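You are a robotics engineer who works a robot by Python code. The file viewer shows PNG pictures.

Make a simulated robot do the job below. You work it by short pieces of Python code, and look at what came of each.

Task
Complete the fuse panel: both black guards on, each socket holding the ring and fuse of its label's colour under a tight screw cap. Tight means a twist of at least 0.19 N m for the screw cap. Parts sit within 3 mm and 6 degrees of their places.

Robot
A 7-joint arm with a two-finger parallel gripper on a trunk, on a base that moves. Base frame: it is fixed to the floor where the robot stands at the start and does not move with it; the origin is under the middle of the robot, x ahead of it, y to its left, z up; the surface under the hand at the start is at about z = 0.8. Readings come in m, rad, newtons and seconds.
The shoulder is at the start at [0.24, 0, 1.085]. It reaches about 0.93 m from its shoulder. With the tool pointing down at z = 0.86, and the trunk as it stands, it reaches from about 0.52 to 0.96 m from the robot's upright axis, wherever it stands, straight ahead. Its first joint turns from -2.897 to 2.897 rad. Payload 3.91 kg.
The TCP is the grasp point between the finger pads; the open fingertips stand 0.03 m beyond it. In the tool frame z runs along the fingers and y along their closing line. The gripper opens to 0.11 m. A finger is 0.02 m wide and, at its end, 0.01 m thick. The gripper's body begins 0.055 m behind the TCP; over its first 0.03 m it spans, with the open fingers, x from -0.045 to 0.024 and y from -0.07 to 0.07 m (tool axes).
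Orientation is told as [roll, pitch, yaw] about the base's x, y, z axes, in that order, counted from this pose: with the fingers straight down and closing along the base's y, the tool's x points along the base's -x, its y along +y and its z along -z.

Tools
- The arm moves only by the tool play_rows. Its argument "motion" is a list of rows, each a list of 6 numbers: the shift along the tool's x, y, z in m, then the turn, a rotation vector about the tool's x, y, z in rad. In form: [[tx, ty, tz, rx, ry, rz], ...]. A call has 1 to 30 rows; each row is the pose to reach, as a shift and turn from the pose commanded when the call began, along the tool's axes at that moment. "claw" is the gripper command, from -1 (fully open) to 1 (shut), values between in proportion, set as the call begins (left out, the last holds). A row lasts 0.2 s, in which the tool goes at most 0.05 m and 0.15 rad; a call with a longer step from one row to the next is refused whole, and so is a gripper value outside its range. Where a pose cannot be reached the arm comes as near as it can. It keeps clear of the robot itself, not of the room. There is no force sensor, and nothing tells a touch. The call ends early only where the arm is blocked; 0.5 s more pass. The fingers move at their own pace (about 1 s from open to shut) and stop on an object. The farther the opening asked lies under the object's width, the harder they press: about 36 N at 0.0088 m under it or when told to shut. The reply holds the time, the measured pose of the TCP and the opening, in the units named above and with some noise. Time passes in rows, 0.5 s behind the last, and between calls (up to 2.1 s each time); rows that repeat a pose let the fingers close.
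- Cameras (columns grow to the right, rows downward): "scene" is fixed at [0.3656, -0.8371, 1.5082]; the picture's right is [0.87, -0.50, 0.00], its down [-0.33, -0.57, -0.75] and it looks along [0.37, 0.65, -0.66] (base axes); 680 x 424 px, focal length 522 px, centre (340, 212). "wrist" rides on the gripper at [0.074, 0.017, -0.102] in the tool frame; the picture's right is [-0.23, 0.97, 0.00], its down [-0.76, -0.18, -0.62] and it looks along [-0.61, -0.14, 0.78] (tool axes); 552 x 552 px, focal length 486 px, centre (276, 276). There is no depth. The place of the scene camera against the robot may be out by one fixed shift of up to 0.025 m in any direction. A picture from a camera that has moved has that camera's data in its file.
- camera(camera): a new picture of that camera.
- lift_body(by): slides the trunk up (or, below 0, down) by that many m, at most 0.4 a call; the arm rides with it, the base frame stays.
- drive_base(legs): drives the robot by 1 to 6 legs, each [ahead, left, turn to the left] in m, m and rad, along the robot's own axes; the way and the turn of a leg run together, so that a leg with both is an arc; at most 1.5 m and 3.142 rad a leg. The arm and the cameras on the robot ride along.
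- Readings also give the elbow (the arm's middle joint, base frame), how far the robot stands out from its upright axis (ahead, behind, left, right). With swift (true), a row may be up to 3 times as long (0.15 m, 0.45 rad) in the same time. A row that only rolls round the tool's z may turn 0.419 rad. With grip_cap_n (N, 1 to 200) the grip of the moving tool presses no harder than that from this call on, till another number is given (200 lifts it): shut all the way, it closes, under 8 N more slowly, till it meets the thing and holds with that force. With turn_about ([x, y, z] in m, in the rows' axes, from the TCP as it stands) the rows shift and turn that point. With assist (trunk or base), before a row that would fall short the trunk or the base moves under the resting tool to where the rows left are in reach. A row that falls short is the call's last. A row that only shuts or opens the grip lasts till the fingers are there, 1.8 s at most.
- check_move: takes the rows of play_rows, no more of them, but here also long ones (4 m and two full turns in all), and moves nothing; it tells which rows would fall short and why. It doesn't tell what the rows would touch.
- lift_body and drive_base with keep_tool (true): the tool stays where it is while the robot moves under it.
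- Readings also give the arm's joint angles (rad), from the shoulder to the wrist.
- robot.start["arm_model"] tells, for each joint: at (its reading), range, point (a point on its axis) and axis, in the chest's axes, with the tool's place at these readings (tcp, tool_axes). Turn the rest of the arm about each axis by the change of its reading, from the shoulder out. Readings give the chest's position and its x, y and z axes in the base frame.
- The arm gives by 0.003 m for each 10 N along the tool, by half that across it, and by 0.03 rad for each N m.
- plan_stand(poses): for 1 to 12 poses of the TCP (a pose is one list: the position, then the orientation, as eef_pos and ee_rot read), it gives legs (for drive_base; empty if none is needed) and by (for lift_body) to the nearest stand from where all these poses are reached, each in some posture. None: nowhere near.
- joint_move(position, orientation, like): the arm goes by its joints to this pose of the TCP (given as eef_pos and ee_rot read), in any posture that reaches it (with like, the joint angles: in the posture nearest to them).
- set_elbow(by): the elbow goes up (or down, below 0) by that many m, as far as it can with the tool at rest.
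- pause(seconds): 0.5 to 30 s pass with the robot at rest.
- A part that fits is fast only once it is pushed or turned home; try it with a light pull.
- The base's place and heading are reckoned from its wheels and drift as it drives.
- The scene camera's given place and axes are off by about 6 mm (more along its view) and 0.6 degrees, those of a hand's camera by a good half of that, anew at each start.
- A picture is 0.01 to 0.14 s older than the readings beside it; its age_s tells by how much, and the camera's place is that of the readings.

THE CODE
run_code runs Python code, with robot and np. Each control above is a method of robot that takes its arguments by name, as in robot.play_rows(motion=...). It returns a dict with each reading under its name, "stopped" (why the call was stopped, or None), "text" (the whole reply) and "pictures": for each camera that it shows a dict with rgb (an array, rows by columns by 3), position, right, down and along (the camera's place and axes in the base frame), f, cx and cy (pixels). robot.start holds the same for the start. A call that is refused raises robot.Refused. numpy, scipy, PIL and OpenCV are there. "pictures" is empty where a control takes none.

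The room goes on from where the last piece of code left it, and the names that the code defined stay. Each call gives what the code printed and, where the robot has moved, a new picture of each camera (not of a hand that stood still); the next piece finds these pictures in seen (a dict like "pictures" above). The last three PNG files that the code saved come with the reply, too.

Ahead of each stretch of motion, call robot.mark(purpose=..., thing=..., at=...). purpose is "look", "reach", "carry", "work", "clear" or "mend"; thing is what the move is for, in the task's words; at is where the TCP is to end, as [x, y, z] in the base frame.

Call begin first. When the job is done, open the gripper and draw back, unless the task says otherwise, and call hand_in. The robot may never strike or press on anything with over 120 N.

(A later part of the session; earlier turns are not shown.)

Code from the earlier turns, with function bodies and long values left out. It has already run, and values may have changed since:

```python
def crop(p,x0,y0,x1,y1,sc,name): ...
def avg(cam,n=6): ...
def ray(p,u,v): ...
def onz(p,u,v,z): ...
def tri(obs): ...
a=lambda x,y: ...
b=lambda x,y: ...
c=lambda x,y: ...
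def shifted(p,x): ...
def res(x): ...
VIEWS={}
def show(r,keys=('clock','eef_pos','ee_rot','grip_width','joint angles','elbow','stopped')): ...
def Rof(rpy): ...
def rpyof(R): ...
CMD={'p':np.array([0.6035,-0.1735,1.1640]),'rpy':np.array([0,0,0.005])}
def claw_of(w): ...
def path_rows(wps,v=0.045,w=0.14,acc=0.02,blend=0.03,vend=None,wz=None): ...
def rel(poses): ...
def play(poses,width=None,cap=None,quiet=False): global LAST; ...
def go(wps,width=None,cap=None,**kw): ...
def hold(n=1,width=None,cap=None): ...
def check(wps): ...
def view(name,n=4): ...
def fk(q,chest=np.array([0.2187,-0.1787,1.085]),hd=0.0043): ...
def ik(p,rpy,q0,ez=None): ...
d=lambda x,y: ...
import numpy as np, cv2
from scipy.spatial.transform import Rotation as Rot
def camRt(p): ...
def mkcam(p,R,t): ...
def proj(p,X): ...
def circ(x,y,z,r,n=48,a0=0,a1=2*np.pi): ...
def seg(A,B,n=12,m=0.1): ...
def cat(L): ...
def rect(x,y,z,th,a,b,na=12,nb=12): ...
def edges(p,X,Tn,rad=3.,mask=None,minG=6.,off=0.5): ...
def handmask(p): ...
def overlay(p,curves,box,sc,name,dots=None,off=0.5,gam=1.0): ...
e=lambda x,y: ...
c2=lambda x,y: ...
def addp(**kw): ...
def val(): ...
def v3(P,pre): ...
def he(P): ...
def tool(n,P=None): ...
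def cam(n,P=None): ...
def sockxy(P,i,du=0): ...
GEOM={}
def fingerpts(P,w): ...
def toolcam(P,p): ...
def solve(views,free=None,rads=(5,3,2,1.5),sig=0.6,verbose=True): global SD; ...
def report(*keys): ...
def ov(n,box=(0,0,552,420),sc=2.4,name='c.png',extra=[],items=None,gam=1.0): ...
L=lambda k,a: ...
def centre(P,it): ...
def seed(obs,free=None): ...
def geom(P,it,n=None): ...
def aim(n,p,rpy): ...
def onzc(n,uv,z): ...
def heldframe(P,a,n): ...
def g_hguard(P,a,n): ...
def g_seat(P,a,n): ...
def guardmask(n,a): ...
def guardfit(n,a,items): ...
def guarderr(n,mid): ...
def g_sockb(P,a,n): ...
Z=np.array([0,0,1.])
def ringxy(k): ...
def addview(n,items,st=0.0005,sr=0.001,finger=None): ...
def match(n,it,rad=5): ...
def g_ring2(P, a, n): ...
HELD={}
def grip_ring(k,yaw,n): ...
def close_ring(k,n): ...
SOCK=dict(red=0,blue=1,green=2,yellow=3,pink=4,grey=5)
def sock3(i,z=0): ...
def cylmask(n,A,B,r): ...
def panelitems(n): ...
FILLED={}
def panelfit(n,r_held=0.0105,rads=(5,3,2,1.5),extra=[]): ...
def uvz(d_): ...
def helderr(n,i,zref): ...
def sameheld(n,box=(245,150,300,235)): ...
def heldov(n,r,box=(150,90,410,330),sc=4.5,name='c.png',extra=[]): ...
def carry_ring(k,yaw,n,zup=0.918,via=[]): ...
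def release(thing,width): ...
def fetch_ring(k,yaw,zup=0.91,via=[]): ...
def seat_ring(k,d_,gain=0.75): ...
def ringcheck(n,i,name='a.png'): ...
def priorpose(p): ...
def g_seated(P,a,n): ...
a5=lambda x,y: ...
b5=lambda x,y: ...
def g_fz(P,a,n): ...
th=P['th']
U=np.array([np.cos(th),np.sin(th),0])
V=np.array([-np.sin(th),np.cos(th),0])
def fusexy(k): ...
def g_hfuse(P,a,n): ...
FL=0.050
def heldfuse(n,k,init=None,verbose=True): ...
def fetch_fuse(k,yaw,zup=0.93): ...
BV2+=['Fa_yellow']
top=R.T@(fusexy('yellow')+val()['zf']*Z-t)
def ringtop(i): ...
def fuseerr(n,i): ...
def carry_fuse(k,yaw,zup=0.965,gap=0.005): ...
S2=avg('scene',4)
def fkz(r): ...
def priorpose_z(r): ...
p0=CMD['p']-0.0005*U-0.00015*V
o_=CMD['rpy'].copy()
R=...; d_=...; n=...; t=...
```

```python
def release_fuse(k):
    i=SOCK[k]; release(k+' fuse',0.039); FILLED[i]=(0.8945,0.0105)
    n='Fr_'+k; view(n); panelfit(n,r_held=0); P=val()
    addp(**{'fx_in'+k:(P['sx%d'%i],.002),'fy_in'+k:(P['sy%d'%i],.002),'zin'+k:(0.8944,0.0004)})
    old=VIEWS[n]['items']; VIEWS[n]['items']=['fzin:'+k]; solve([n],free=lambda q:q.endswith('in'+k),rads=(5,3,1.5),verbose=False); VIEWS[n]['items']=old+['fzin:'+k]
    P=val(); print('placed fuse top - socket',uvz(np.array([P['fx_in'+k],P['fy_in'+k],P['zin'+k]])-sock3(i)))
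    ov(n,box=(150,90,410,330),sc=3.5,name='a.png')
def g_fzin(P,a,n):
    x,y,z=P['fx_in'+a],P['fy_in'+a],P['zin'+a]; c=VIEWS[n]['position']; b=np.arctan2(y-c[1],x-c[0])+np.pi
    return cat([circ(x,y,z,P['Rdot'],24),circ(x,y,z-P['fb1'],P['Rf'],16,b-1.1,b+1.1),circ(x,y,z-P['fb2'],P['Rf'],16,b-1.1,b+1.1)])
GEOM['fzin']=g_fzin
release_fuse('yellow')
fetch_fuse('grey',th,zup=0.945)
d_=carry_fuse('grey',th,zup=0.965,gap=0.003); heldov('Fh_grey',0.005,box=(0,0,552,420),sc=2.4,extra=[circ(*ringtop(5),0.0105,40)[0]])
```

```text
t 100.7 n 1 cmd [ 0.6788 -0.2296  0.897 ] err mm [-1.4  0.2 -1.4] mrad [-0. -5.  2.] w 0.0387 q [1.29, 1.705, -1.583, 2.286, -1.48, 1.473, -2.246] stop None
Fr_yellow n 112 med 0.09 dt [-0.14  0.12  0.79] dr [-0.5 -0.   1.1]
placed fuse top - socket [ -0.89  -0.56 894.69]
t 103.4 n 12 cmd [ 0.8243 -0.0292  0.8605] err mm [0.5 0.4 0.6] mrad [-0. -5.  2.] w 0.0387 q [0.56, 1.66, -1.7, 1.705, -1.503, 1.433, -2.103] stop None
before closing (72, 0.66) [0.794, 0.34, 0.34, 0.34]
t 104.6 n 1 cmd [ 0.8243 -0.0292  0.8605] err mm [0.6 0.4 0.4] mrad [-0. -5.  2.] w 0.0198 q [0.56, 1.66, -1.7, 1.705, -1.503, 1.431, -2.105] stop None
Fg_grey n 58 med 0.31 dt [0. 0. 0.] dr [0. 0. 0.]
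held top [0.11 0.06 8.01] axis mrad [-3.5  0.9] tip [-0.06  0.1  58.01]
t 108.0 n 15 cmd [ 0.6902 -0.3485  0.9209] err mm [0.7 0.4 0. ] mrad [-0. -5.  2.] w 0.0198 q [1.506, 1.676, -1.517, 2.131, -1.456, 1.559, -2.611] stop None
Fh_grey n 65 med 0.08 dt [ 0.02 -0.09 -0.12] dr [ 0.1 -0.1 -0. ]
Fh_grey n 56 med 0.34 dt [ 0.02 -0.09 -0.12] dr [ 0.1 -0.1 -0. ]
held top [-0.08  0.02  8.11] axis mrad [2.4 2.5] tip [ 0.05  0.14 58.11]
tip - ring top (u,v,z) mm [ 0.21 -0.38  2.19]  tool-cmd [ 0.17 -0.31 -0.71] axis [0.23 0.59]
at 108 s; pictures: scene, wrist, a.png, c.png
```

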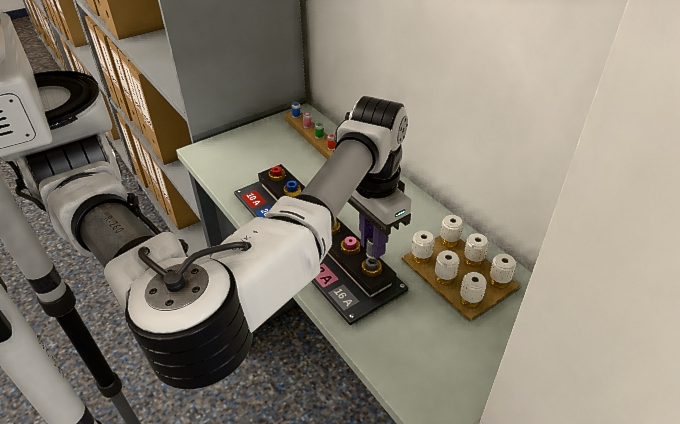

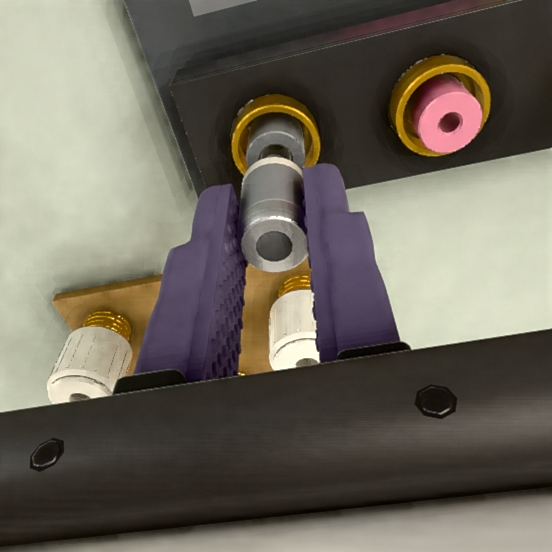

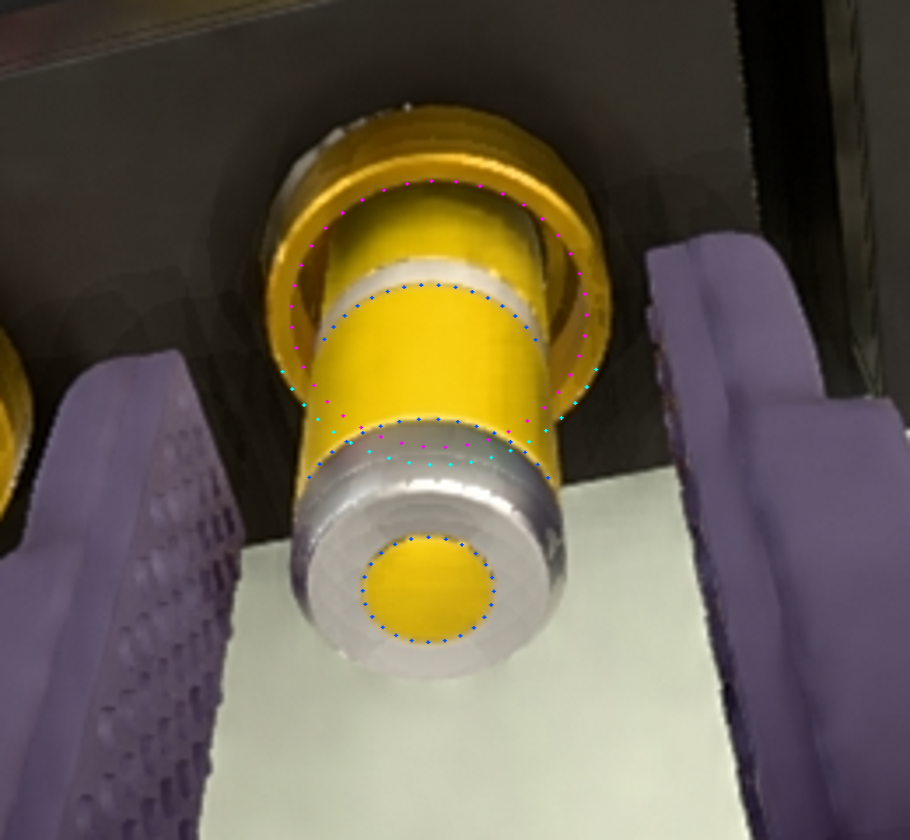

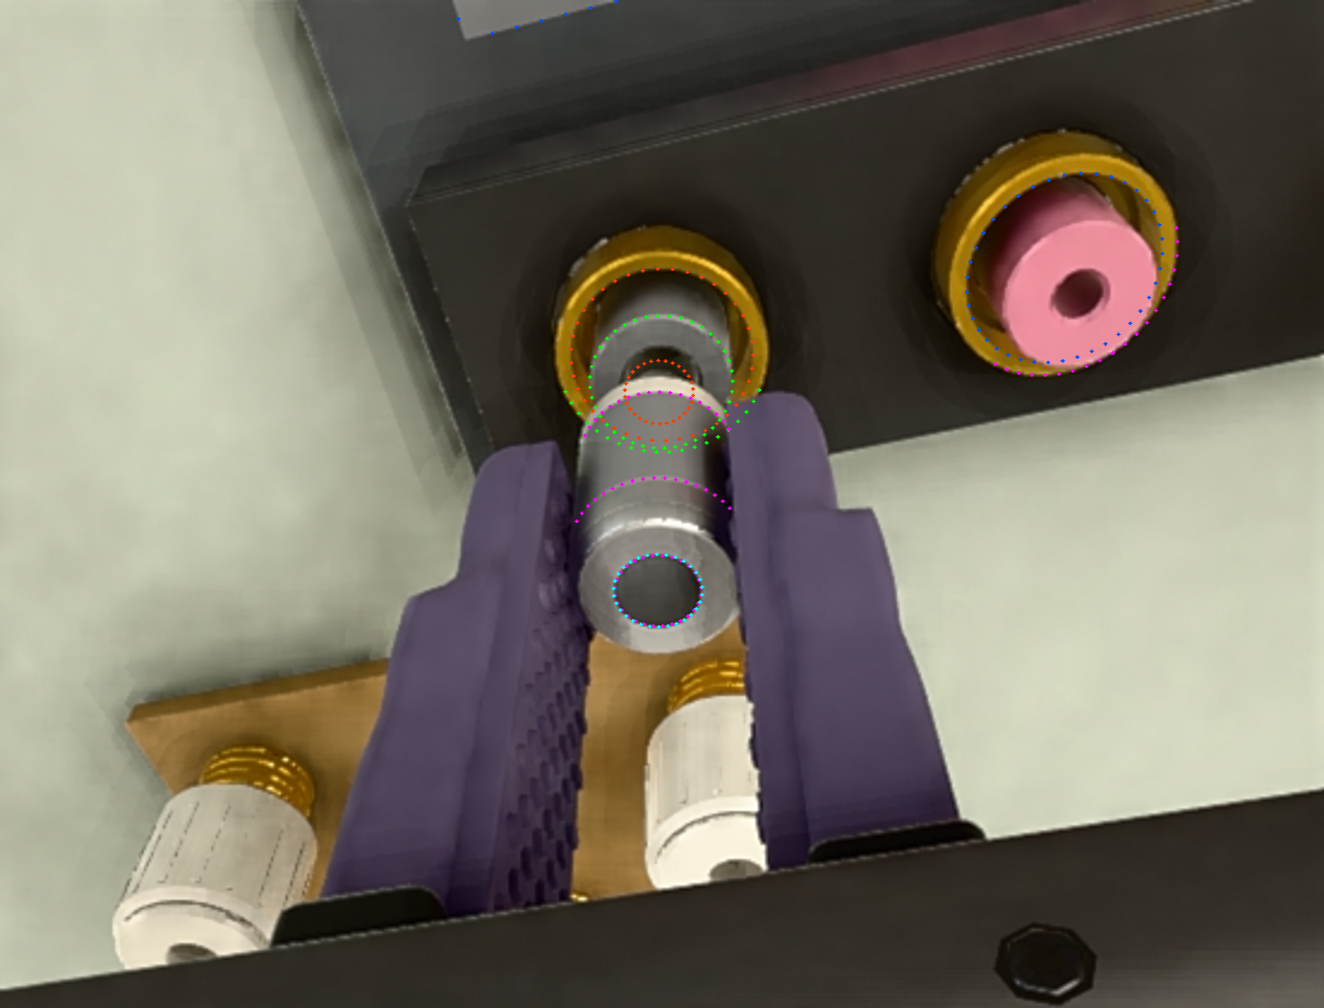

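```python
def insert_fuse(k,d_,gain=0.7):
    i=SOCK[k]; p0=CMD['p']-gain*np.r_[d_[:2],0]; o_=CMD['rpy'].copy(); z0=CMD['p'][2]
    zs=0.8945+HELD['top'][2]; zin=val()['zs']-0.0065+HELD['bot'][2]
    robot.mark(purpose='carry',thing=k+' fuse',at=[p0[0],p0[1],zs])
    play([np.r_[p0[:2],z,o_] for z in np.interp([0.12,0.4,0.72,1],[0,1],[z0,zin])])
    n='Fi_'+k; view(n); panelfit(n); heldfuse(n,k,verbose=False); d_=fuseerr(n,i)
    if d_[2]>-0.005: heldov(n,0.004); raise RuntimeError('not entered')
    t,R=tool(n); c_=t+R@(HELD['top']+0.034*HELD['ax'])-sock3(i); p0=p0-0.5*np.r_[c_[:2],0]
    play([np.r_[p0[:2],z,o_] for z in np.interp([0.38,0.75,1],[0,1],[zin,zs-0.002])])
    n='Fs_'+k; view(n); panelfit(n); heldfuse(n,k,verbose=False); t,R=tool(n); zt_=(t+R@HELD['top'])[2]; print('top z',zt_)
    if zt_>0.8957: heldov(n,0.004); raise RuntimeError('not down')
    release_fuse(k)
insert_fuse('grey',d_)
fetch_fuse('red',th,zup=0.945)
d_=carry_fuse('red',th,zup=0.945,gap=0.003); heldov('Fh_red',0.004,box=(0,0,552,420),sc=2.4,extra=[circ(*ringtop(0),0.0105,40)[0]])
```

```text
t 109.0 n 4 cmd [ 0.6901 -0.3483  0.9115] err mm [ 0.   0.3 -1.8] mrad [-1. -5. -0.] w 0.0198 q [1.508, 1.665, -1.538, 2.138, -1.477, 1.546, -2.608] stop None
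Fi_grey n 63 med 0.09 dt [ 0.14 -0.37  0.42] dr [-0.  -0.  -0.2]
held top [-0.31 -0.02  8.25] axis mrad [9.5 3.3] tip [ 0.17  0.14 58.25]
tip - ring top (u,v,z) mm [-0.8  -0.28 -7.81]  tool-cmd [-0.61 -0.47 -1.18] axis [-6.3   1.25]
t 109.8 n 3 cmd [ 0.6904 -0.348   0.9006] err mm [ 0.5 -0.5  2.3] mrad [ 1. -4.  3.] w 0.0198 q [1.504, 1.655, -1.555, 2.136, -1.492, 1.536, -2.608] stop None
Fs_grey n 53 med 0.08 dt [ 0.03 -0.32  0.35] dr [-0.1  0.1 -0.1]
held top [-0.34 -0.02  8.26] axis mrad [9.7 3.2] tip [ 0.15  0.14 58.26]
top z 0.8947035624685576
t 110.7 n 1 cmd [ 0.6904 -0.348   0.9006] err mm [ 0.4  0.6 -0.8] mrad [ 3. -4.  3.] w 0.0387 q [1.506, 1.651, -1.56, 2.138, -1.499, 1.531, -2.608] stop None
Fr_grey n 73 med 0.1 dt [-0.13 -0.32  0.19] dr [ 0.1  0.1 -0.4]
placed fuse top - socket [  0.38   0.09 895.  ]
t 113.9 n 15 cmd [0.8213 0.026  0.8605] err mm [ 1.2  0.7 -1.6] mrad [-4. -2. -0.] w 0.0387 q [0.429, 1.641, -1.691, 1.637, -1.511, 1.449, -2.039] stop None
before closing (72, 1.3) [0.791, 0.34, 0.34, 0.34]
t 115.3 n 1 cmd [0.8213 0.026  0.8605] err mm [ 1.3  0.8 -1.7] mrad [-4. -2. -0.] w 0.0197 q [0.429, 1.641, -1.691, 1.635, -1.511, 1.449, -2.039] stop None
Fg_red n 62 med 0.16 dt [0. 0. 0.] dr [0. 0. 0.]
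held top [1.3  0.12 6.63] axis mrad [-3.5  0.6] tip [ 1.12  0.15 56.63]
t 117.6 n 10 cmd [ 0.6605 -0.0362  0.9195] err mm [ 0.8  0.7 -0.1] mrad [-4. -2. -0.] w 0.0197 q [0.745, 1.74, -1.536, 2.255, -1.421, 1.492, -1.731] stop None
Fh_red n 87 med 0.11 dt [-0.08 -0.53  0.57] dr [-0.7  0.1  0. ]
Fh_red n 61 med 0.21 dt [-0.08 -0.53  0.57] dr [-0.7  0.1  0. ]
held top [1.33 0.12 6.61] axis mrad [-4.4  1.3] tip [ 1.11  0.19 56.61]
tip - ring top (u,v,z) mm [ 0.7  -0.03  3.02]  tool-cmd [ 0.51  0.08 -0.  ] axis [ 7.44 -1.23]
at 118 s; pictures: scene, wrist, a.png, c.png
```

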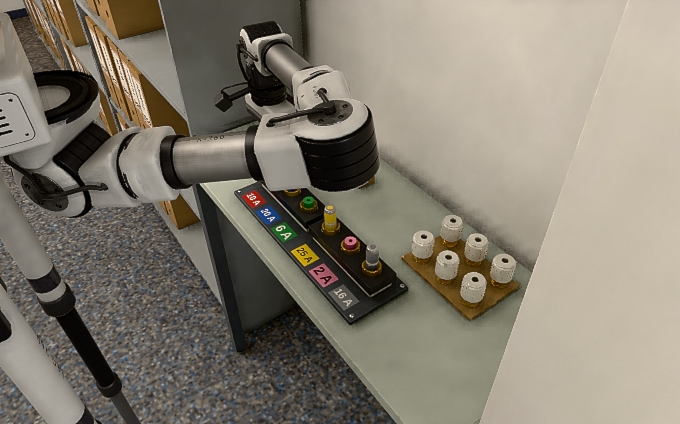

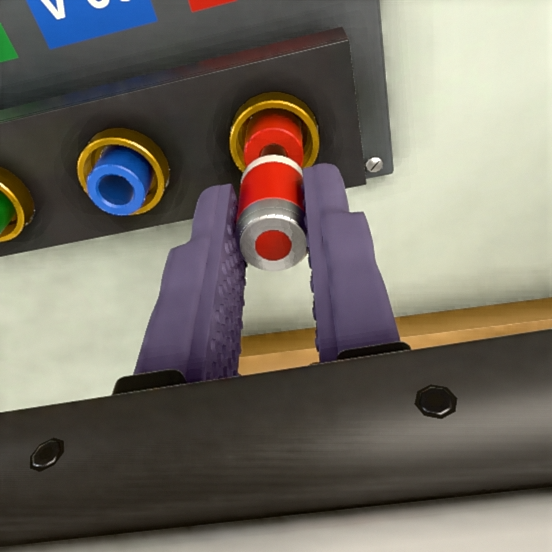

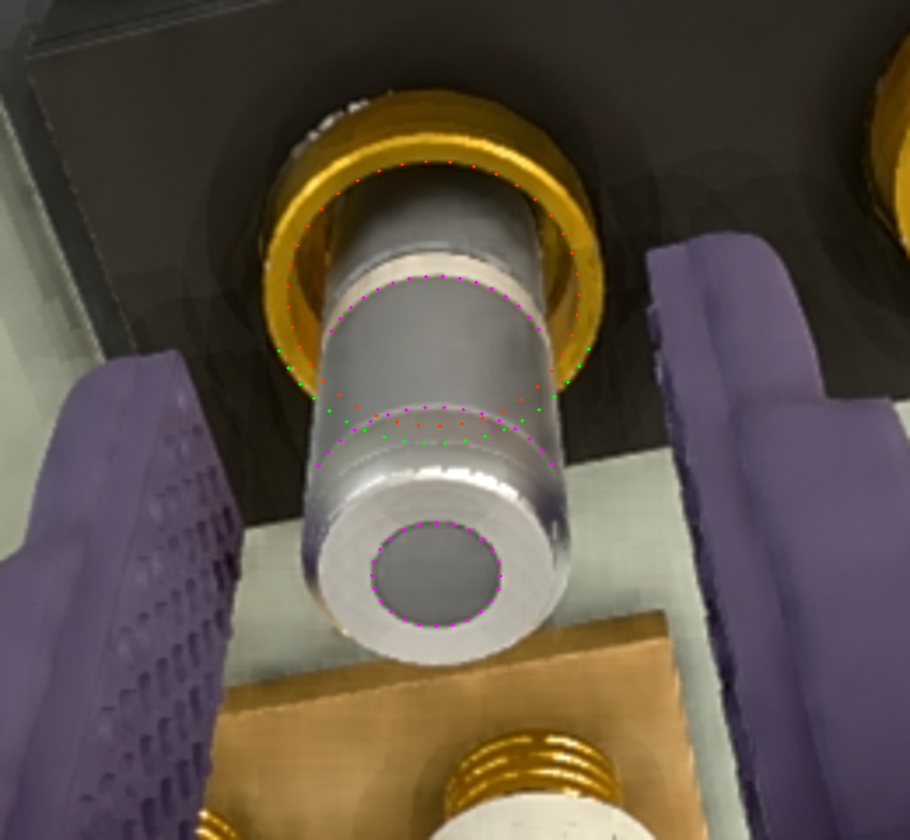

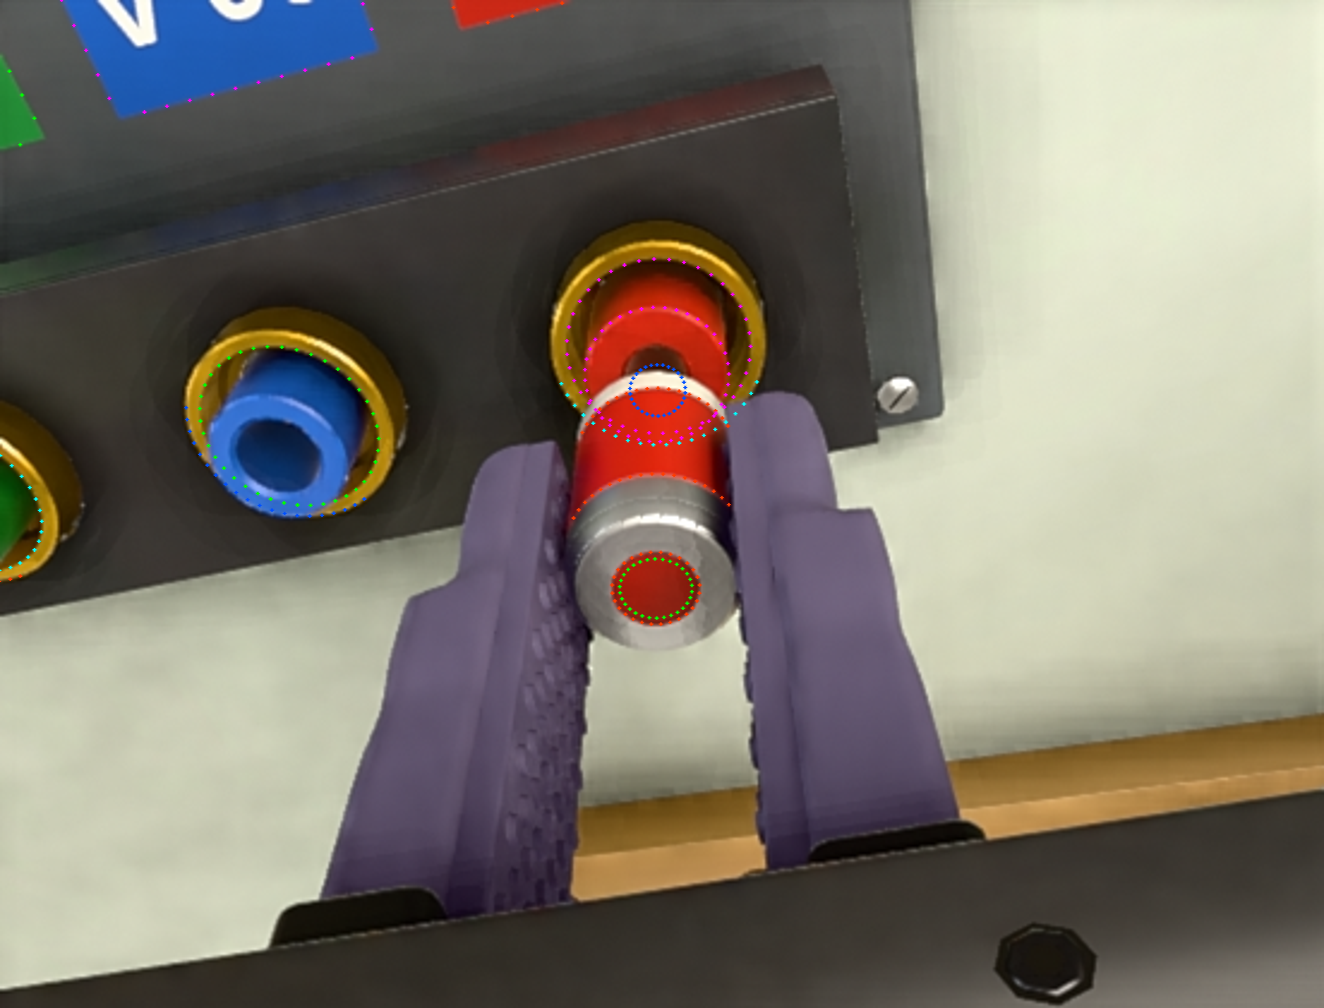

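```python
insert_fuse('red',d_)
fetch_fuse('green',th,zup=0.945)
d_=carry_fuse('green',th,zup=0.96,gap=0.003); heldov('Fh_green',0.003,box=(0,0,552,420),sc=2.4,extra=[circ(*ringtop(2),0.0105,40)[0]])
```

```text
t 118.8 n 4 cmd [ 0.66   -0.0362  0.91  ] err mm [ 0.3 -0.6 -0.1] mrad [-4. -2. -0.] w 0.0197 q [0.745, 1.73, -1.56, 2.26, -1.445, 1.48, -1.728] stop None
Fi_red n 83 med 0.09 dt [-0.13 -0.33  0.19] dr [-0.3  0.1 -0.3]
held top [1.33 0.12 6.6 ] axis mrad [-4.1  1.5] tip [ 1.12  0.2  56.6 ]
tip - ring top (u,v,z) mm [ 0.23 -0.52 -7.08]  tool-cmd [ 0.51 -0.42 -0.58] axis [ 7.88 -1.5 ]
t 119.7 n 3 cmd [ 0.6598 -0.0359  0.8991] err mm [-0.   1.9  1.8] mrad [ 0. -5. -0.] w 0.0197 q [0.742, 1.721, -1.58, 2.265, -1.466, 1.468, -1.721] stop None
Fs_red n 68 med 0.09 dt [ 0.14 -0.08  0.97] dr [-0.1 -0.2 -0.6]
held top [1.32 0.13 6.61] axis mrad [-3.8  1.2] tip [ 1.13  0.19 56.61]
top z 0.8949984362011367
t 120.5 n 1 cmd [ 0.6598 -0.0359  0.8991] err mm [-1.3  0.4 -0.3] mrad [-5.  1. -0.] w 0.039 q [0.74, 1.717, -1.588, 2.262, -1.468, 1.468, -1.721] stop None
Fr_red n 87 med 0.08 dt [0.18 0.17 0.22] dr [-0.4 -0.2  0.4]
placed fuse top - socket [ -0.1    0.57 894.68]
t 123.0 n 10 cmd [0.8184 0.0807 0.8605] err mm [-1.  -0.   0.7] mrad [-5.  1. -0.] w 0.039 q [0.295, 1.635, -1.689, 1.552, -1.504, 1.457, -1.99] stop None
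before closing (72, 1.54) [0.787, 0.34, 0.34, 0.34]
t 124.3 n 1 cmd [0.8184 0.0807 0.8605] err mm [-1.  -0.1  0.6] mrad [-5.  1. -0.] w 0.0198 q [0.295, 1.635, -1.689, 1.552, -1.504, 1.457, -1.99] stop None
Fg_green n 59 med 0.16 dt [0. 0. 0.] dr [0. 0. 0.]
held top [0.18 0.06 8.07] axis mrad [-6.7  2.9] tip [-0.15  0.2  58.07]
t 127.3 n 13 cmd [ 0.6714 -0.1555  0.9209] err mm [-0.1  0.2 -0.8] mrad [-5.  2.  2.] w 0.0198 q [1.101, 1.707, -1.51, 2.307, -1.429, 1.527, -2.032] stop None
Fh_green n 108 med 0.11 dt [ 0.13 -0.35  0.48] dr [-0.4  0.1 -0.6]
Fh_green n 59 med 0.24 dt [ 0.13 -0.35  0.48] dr [-0.4  0.1 -0.6]
held top [0.22 0.07 8.02] axis mrad [-6.3  3.4] tip [-0.1   0.24 58.02]
tip - ring top (u,v,z) mm [ 0.39 -0.32  2.48]  tool-cmd [ 0.53 -0.19 -0.57] axis [4.82 0.54]
at 127 s; pictures: scene, wrist, a.png, c.png
```

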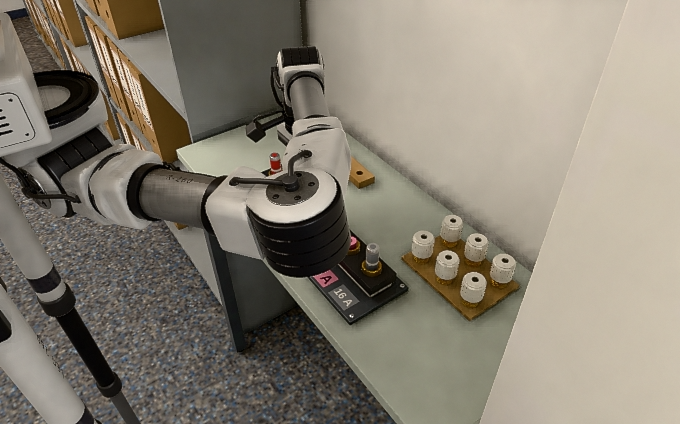

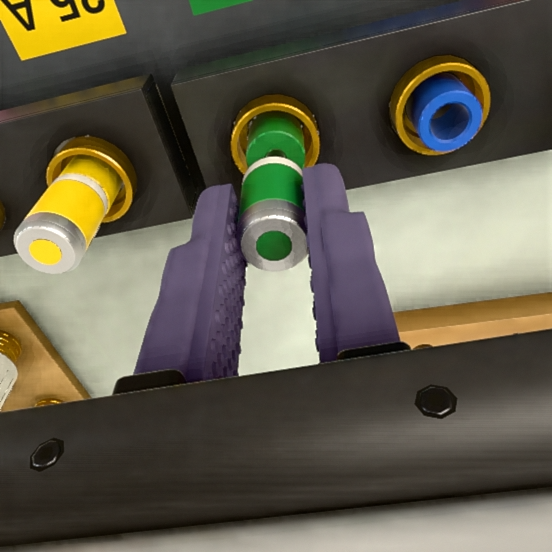

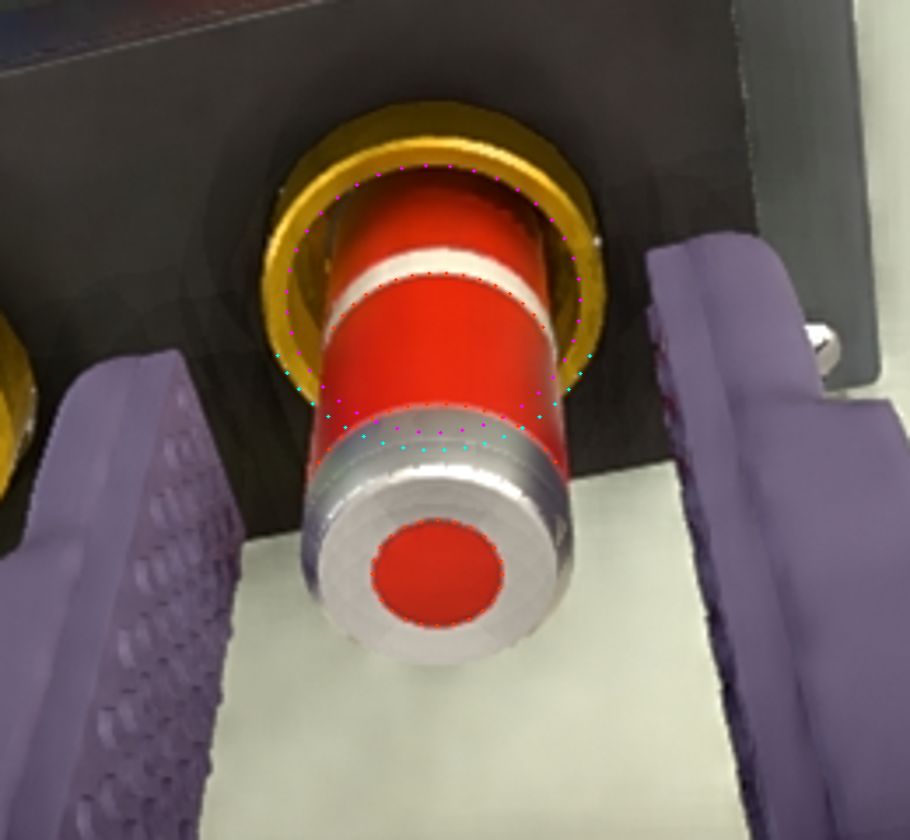

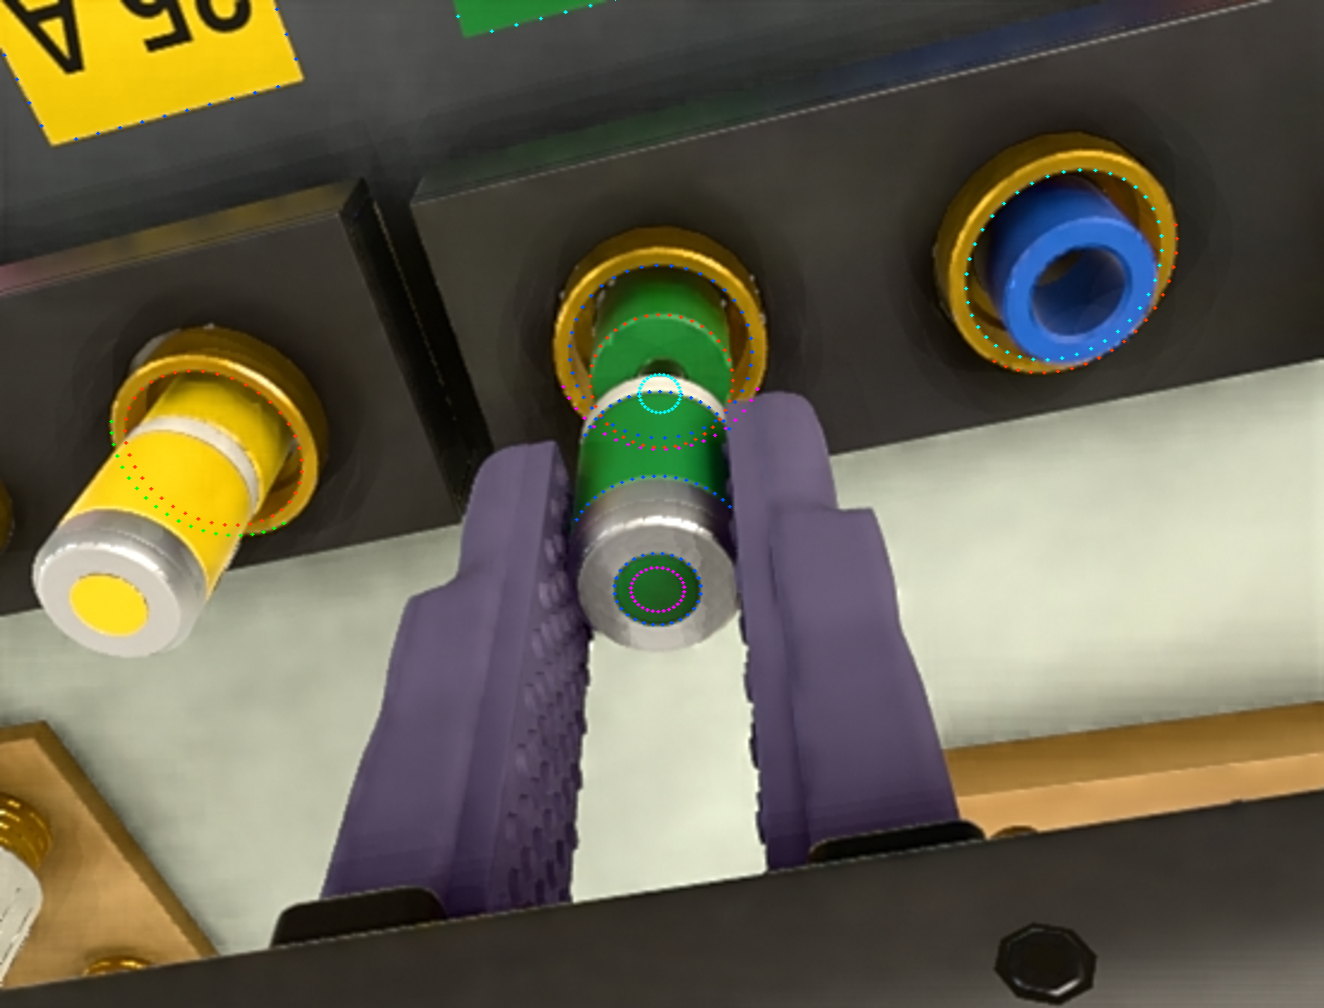

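```python
insert_fuse('green',d_)
fetch_fuse('pink',th,zup=0.945)
print('left extent beyond TCP',LAST['stands out'][2]-0.181-CMD['p'][1], LAST['robot x, y, heading'])
ov('Fg_pink',name='b.png',sc=2)
d_=carry_fuse('pink',th,zup=0.97,gap=0.003); heldov('Fh_pink',0.003,box=(0,0,552,420),sc=2.4,extra=[circ(*ringtop(4),0.0105,40)[0]])
```

```text
t 128.4 n 4 cmd [ 0.6711 -0.1553  0.9114] err mm [ 1.7  0.7 -0.8] mrad [-5.  2.  2.] w 0.0198 q [1.1, 1.698, -1.536, 2.313, -1.454, 1.515, -2.026] stop None
Fi_green n 102 med 0.09 dt [0.22 0.15 0.67] dr [-0.1 -0.2 -0. ]
held top [0.23 0.07 8.02] axis mrad [-7.1  3.1] tip [-0.12  0.23 58.02]
tip - ring top (u,v,z) mm [-0.06  0.06 -7.34]  tool-cmd [ 0.32  0.08 -0.83] axis [ 5.77 -1.41]
t 129.3 n 3 cmd [ 0.6709 -0.1553  0.9005] err mm [-0.1 -0.1  2. ] mrad [ 0. -4.  1.] w 0.0198 q [1.101, 1.688, -1.555, 2.316, -1.477, 1.503, -2.026] stop None
Fs_green n 97 med 0.1 dt [-0.06  0.22  0.75] dr [ 0.1 -0.1 -0.7]
held top [0.2  0.09 8.04] axis mrad [-6.7  2.8] tip [-0.13  0.23 58.04]
top z 0.8950479090063851
t 130.1 n 1 cmd [ 0.6709 -0.1553  0.9005] err mm [0.1 0.  0.1] mrad [ 0. -4.  1.] w 0.0387 q [1.101, 1.684, -1.562, 2.318, -1.484, 1.499, -2.025] stop None
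Fr_green n 116 med 0.11 dt [ 0.24 -0.28  0.46] dr [-0.2  0.  -1.1]
placed fuse top - socket [  0.51   0.02 894.81]
t 133.0 n 13 cmd [0.8157 0.1357 0.8605] err mm [-1.7  0.6 -2.2] mrad [-2. -4.  1.] w 0.0387 q [0.155, 1.627, -1.693, 1.442, -1.503, 1.457, -1.958] stop None
before closing (72, 1.54) [0.784, 0.34, 0.369, 0.34]
t 134.4 n 1 cmd [0.8157 0.1357 0.8605] err mm [-1.6  0.5 -2.2] mrad [-2. -4.  1.] w 0.0197 q [0.157, 1.627, -1.693, 1.443, -1.503, 1.457, -1.958] stop None
Fg_pink n 62 med 0.17 dt [0. 0. 0.] dr [0. 0. 0.]
held top [-0.25  0.08  6.48] axis mrad [14.8 -3.2] tip [ 0.49 -0.08 56.48]
left extent beyond TCP 0.05227606676942653 [0.0821, -0.181, 0.007]
t 138.2 n 17 cmd [ 0.6851 -0.2884  0.9193] err mm [-1.3  1.5 -1.1] mrad [-2. -4.  1.] w 0.0197 q [1.41, 1.627, -1.489, 2.222, -1.48, 1.6, -2.423] stop None
Fh_pink n 107 med 0.11 dt [ 0.29 -0.14  0.49] dr [ 0.  -0.1 -0.7]
Fh_pink n 59 med 0.19 dt [ 0.29 -0.14  0.49] dr [ 0.  -0.1 -0.7]
held top [-0.25  0.03  6.53] axis mrad [14.  2.] tip [ 0.46  0.12 56.52]
tip - ring top (u,v,z) mm [-0.22  0.5   2.48]  tool-cmd [-0.45  0.39 -0.48] axis [-10.47   0.32]
at 138 s; pictures: scene, wrist, a.png, b.png, c.png
```

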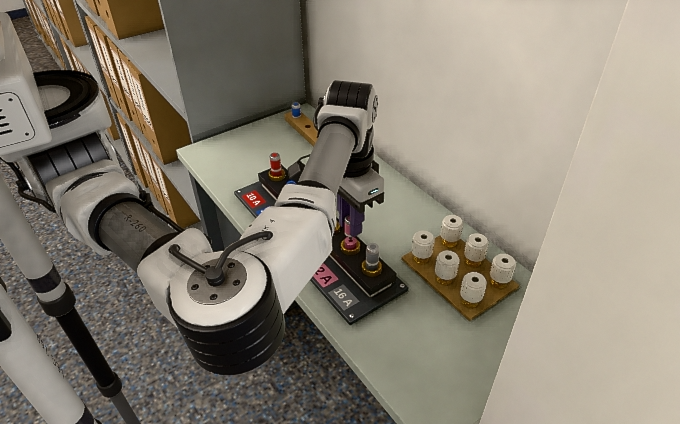

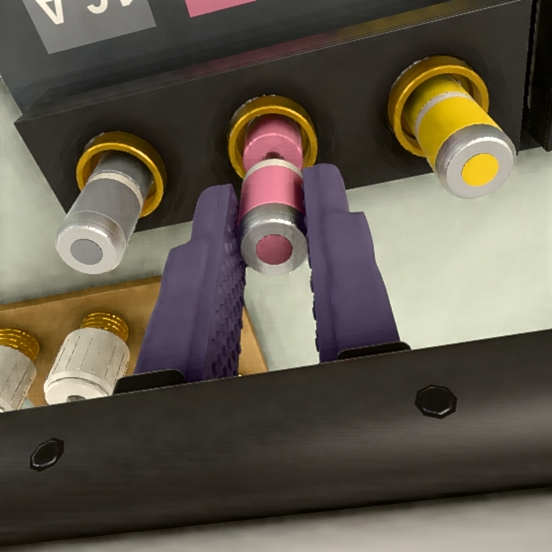

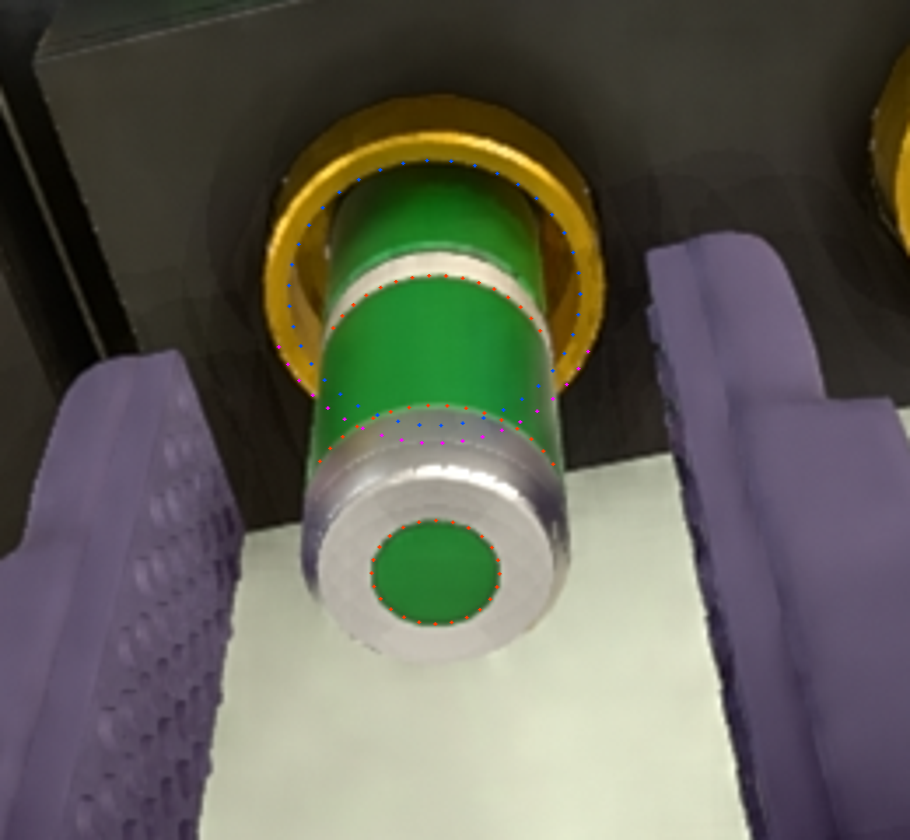

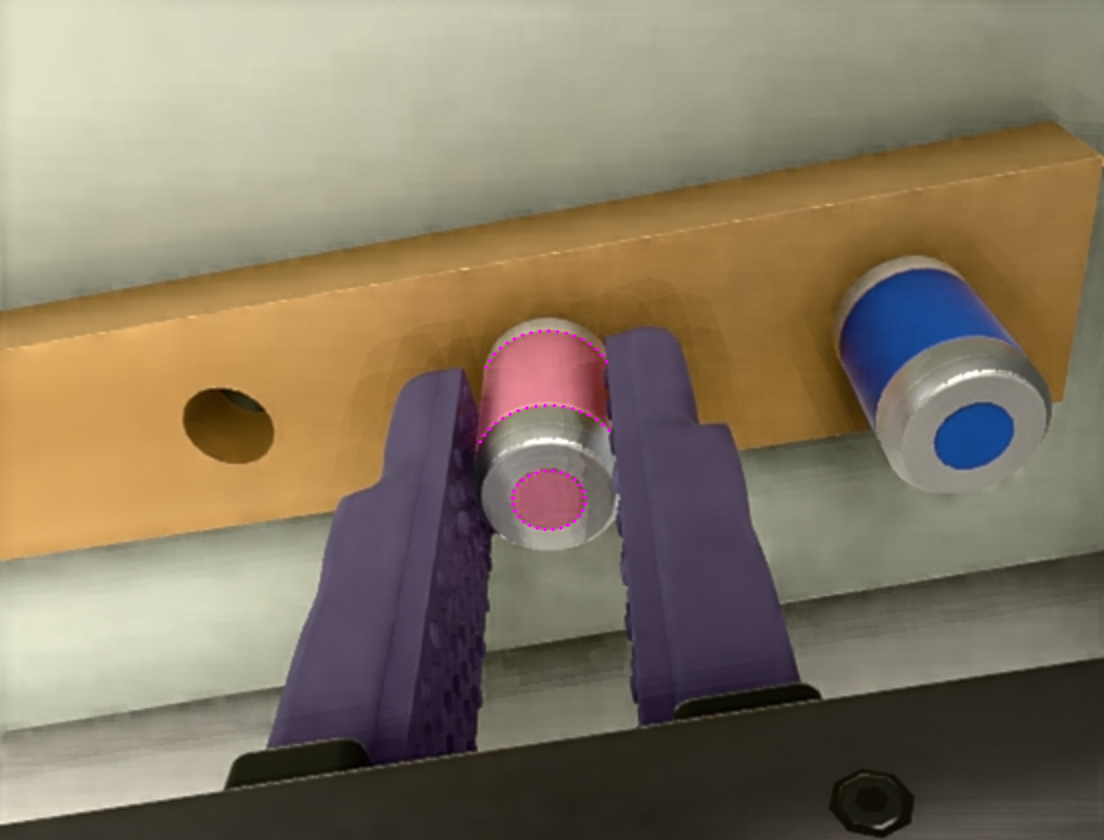

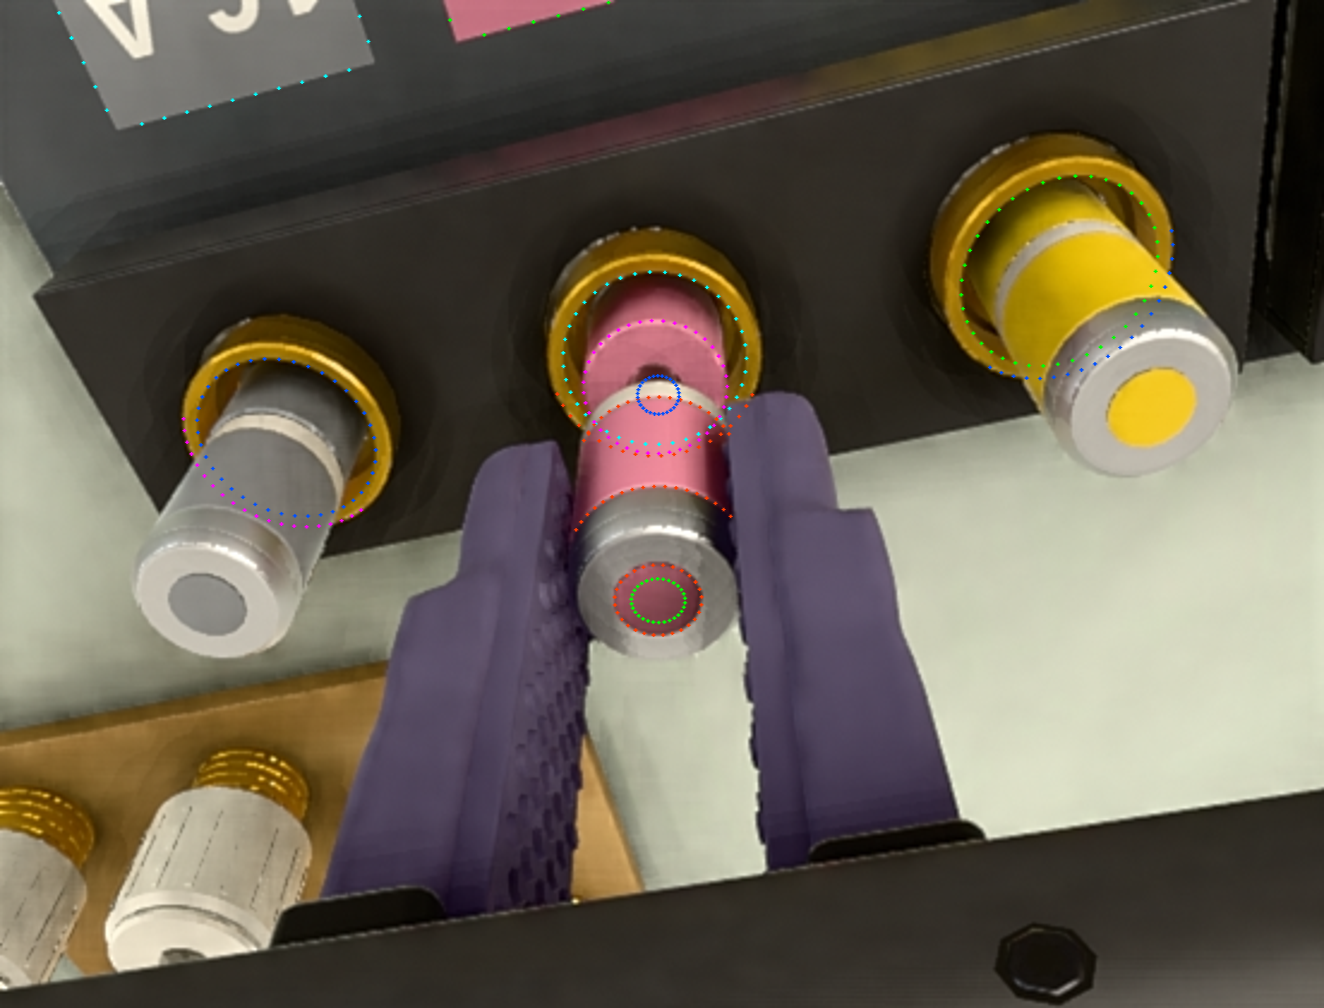

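```python
insert_fuse('pink',d_)
fetch_fuse('blue',th,zup=0.955)
d_=carry_fuse('blue',th,zup=0.968,gap=0.003); heldov('Fh_blue',0.006,box=(0,0,552,420),sc=2.4,extra=[circ(*ringtop(1),0.0105,40)[0]])
```

```text
t 139.4 n 4 cmd [ 0.6853 -0.2887  0.9099] err mm [-0.2  0.9 -0.8] mrad [-2. -4.  1.] w 0.0197 q [1.408, 1.616, -1.511, 2.222, -1.501, 1.59, -2.423] stop None
Fi_pink n 105 med 0.13 dt [ 0.42 -0.45  0.6 ] dr [ 0.  -0.3 -0.9]
held top [-0.25  0.03  6.54] axis mrad [14.3  1.3] tip [ 0.46  0.09 56.53]
tip - ring top (u,v,z) mm [ 0.48  0.16 -6.7 ]  tool-cmd [ 0.16  0.41 -0.19] axis [-11.72  -0.06]
t 140.1 n 3 cmd [ 0.6848 -0.2889  0.899 ] err mm [-0.8  1.4  3. ] mrad [-2. -2.  1.] w 0.0197 q [1.408, 1.607, -1.532, 2.224, -1.52, 1.58, -2.423] stop None
Fs_pink n 94 med 0.11 dt [ 0.44 -0.76 -0.41] dr [ 0.5 -0.3 -1.6]
held top [-0.24  0.03  6.54] axis mrad [11.9  2.7] tip [ 0.35  0.16 56.54]
top z 0.8950547871959595
t 140.9 n 1 cmd [ 0.6848 -0.2889  0.899 ] err mm [0.3 1.4 0.6] mrad [-2. -2.  1.] w 0.0388 q [1.41, 1.604, -1.538, 2.225, -1.527, 1.576, -2.423] stop None
Fr_pink n 112 med 0.1 dt [ 0.29 -0.26 -0.38] dr [ 0.2 -0.1 -0.8]
placed fuse top - socket [  0.51  -0.08 895.16]
t 144.7 n 17 cmd [0.8121 0.1908 0.8605] err mm [ 2.7 -1.1  0.1] mrad [-2. -4.  1.] w 0.0388 q [0.009, 1.606, -1.674, 1.295, -1.513, 1.482, -1.955] stop None
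before closing (62, 2.68) [0.783, 0.34, 0.424, 0.34]
t 146.1 n 1 cmd [0.8121 0.1908 0.8605] err mm [ 2.7 -1.  -0. ] mrad [-2. -4.  1.] w 0.0195 q [0.009, 1.604, -1.674, 1.295, -1.513, 1.482, -1.955] stop None
Fg_blue n 59 med 0.17 dt [0. 0. 0.] dr [0. 0. 0.]
held top [0.86 0.   8.23] axis mrad [-0.9  2.7] tip [ 0.81  0.14 58.23]
t 149.4 n 15 cmd [ 0.6663 -0.0955  0.9211] err mm [ 0.5  0.1 -1. ] mrad [-2. -2.  1.] w 0.0195 q [0.927, 1.679, -1.496, 2.297, -1.443, 1.557, -1.864] stop None
Fh_blue n 95 med 0.1 dt [0.43 0.04 0.56] dr [-0.1 -0.3  0.4]
Fh_blue n 59 med 0.19 dt [0.43 0.04 0.56] dr [-0.1 -0.3  0.4]
held top [0.9  0.   8.21] axis mrad [0.4 3.9] tip [ 0.92  0.2  58.21]
tip - ring top (u,v,z) mm [ 0.68 -0.54  2.17]  tool-cmd [ 0.65 -0.41 -0.85] axis [1.74 0.62]
at 149 s; pictures: scene, wrist, a.png, c.png
```

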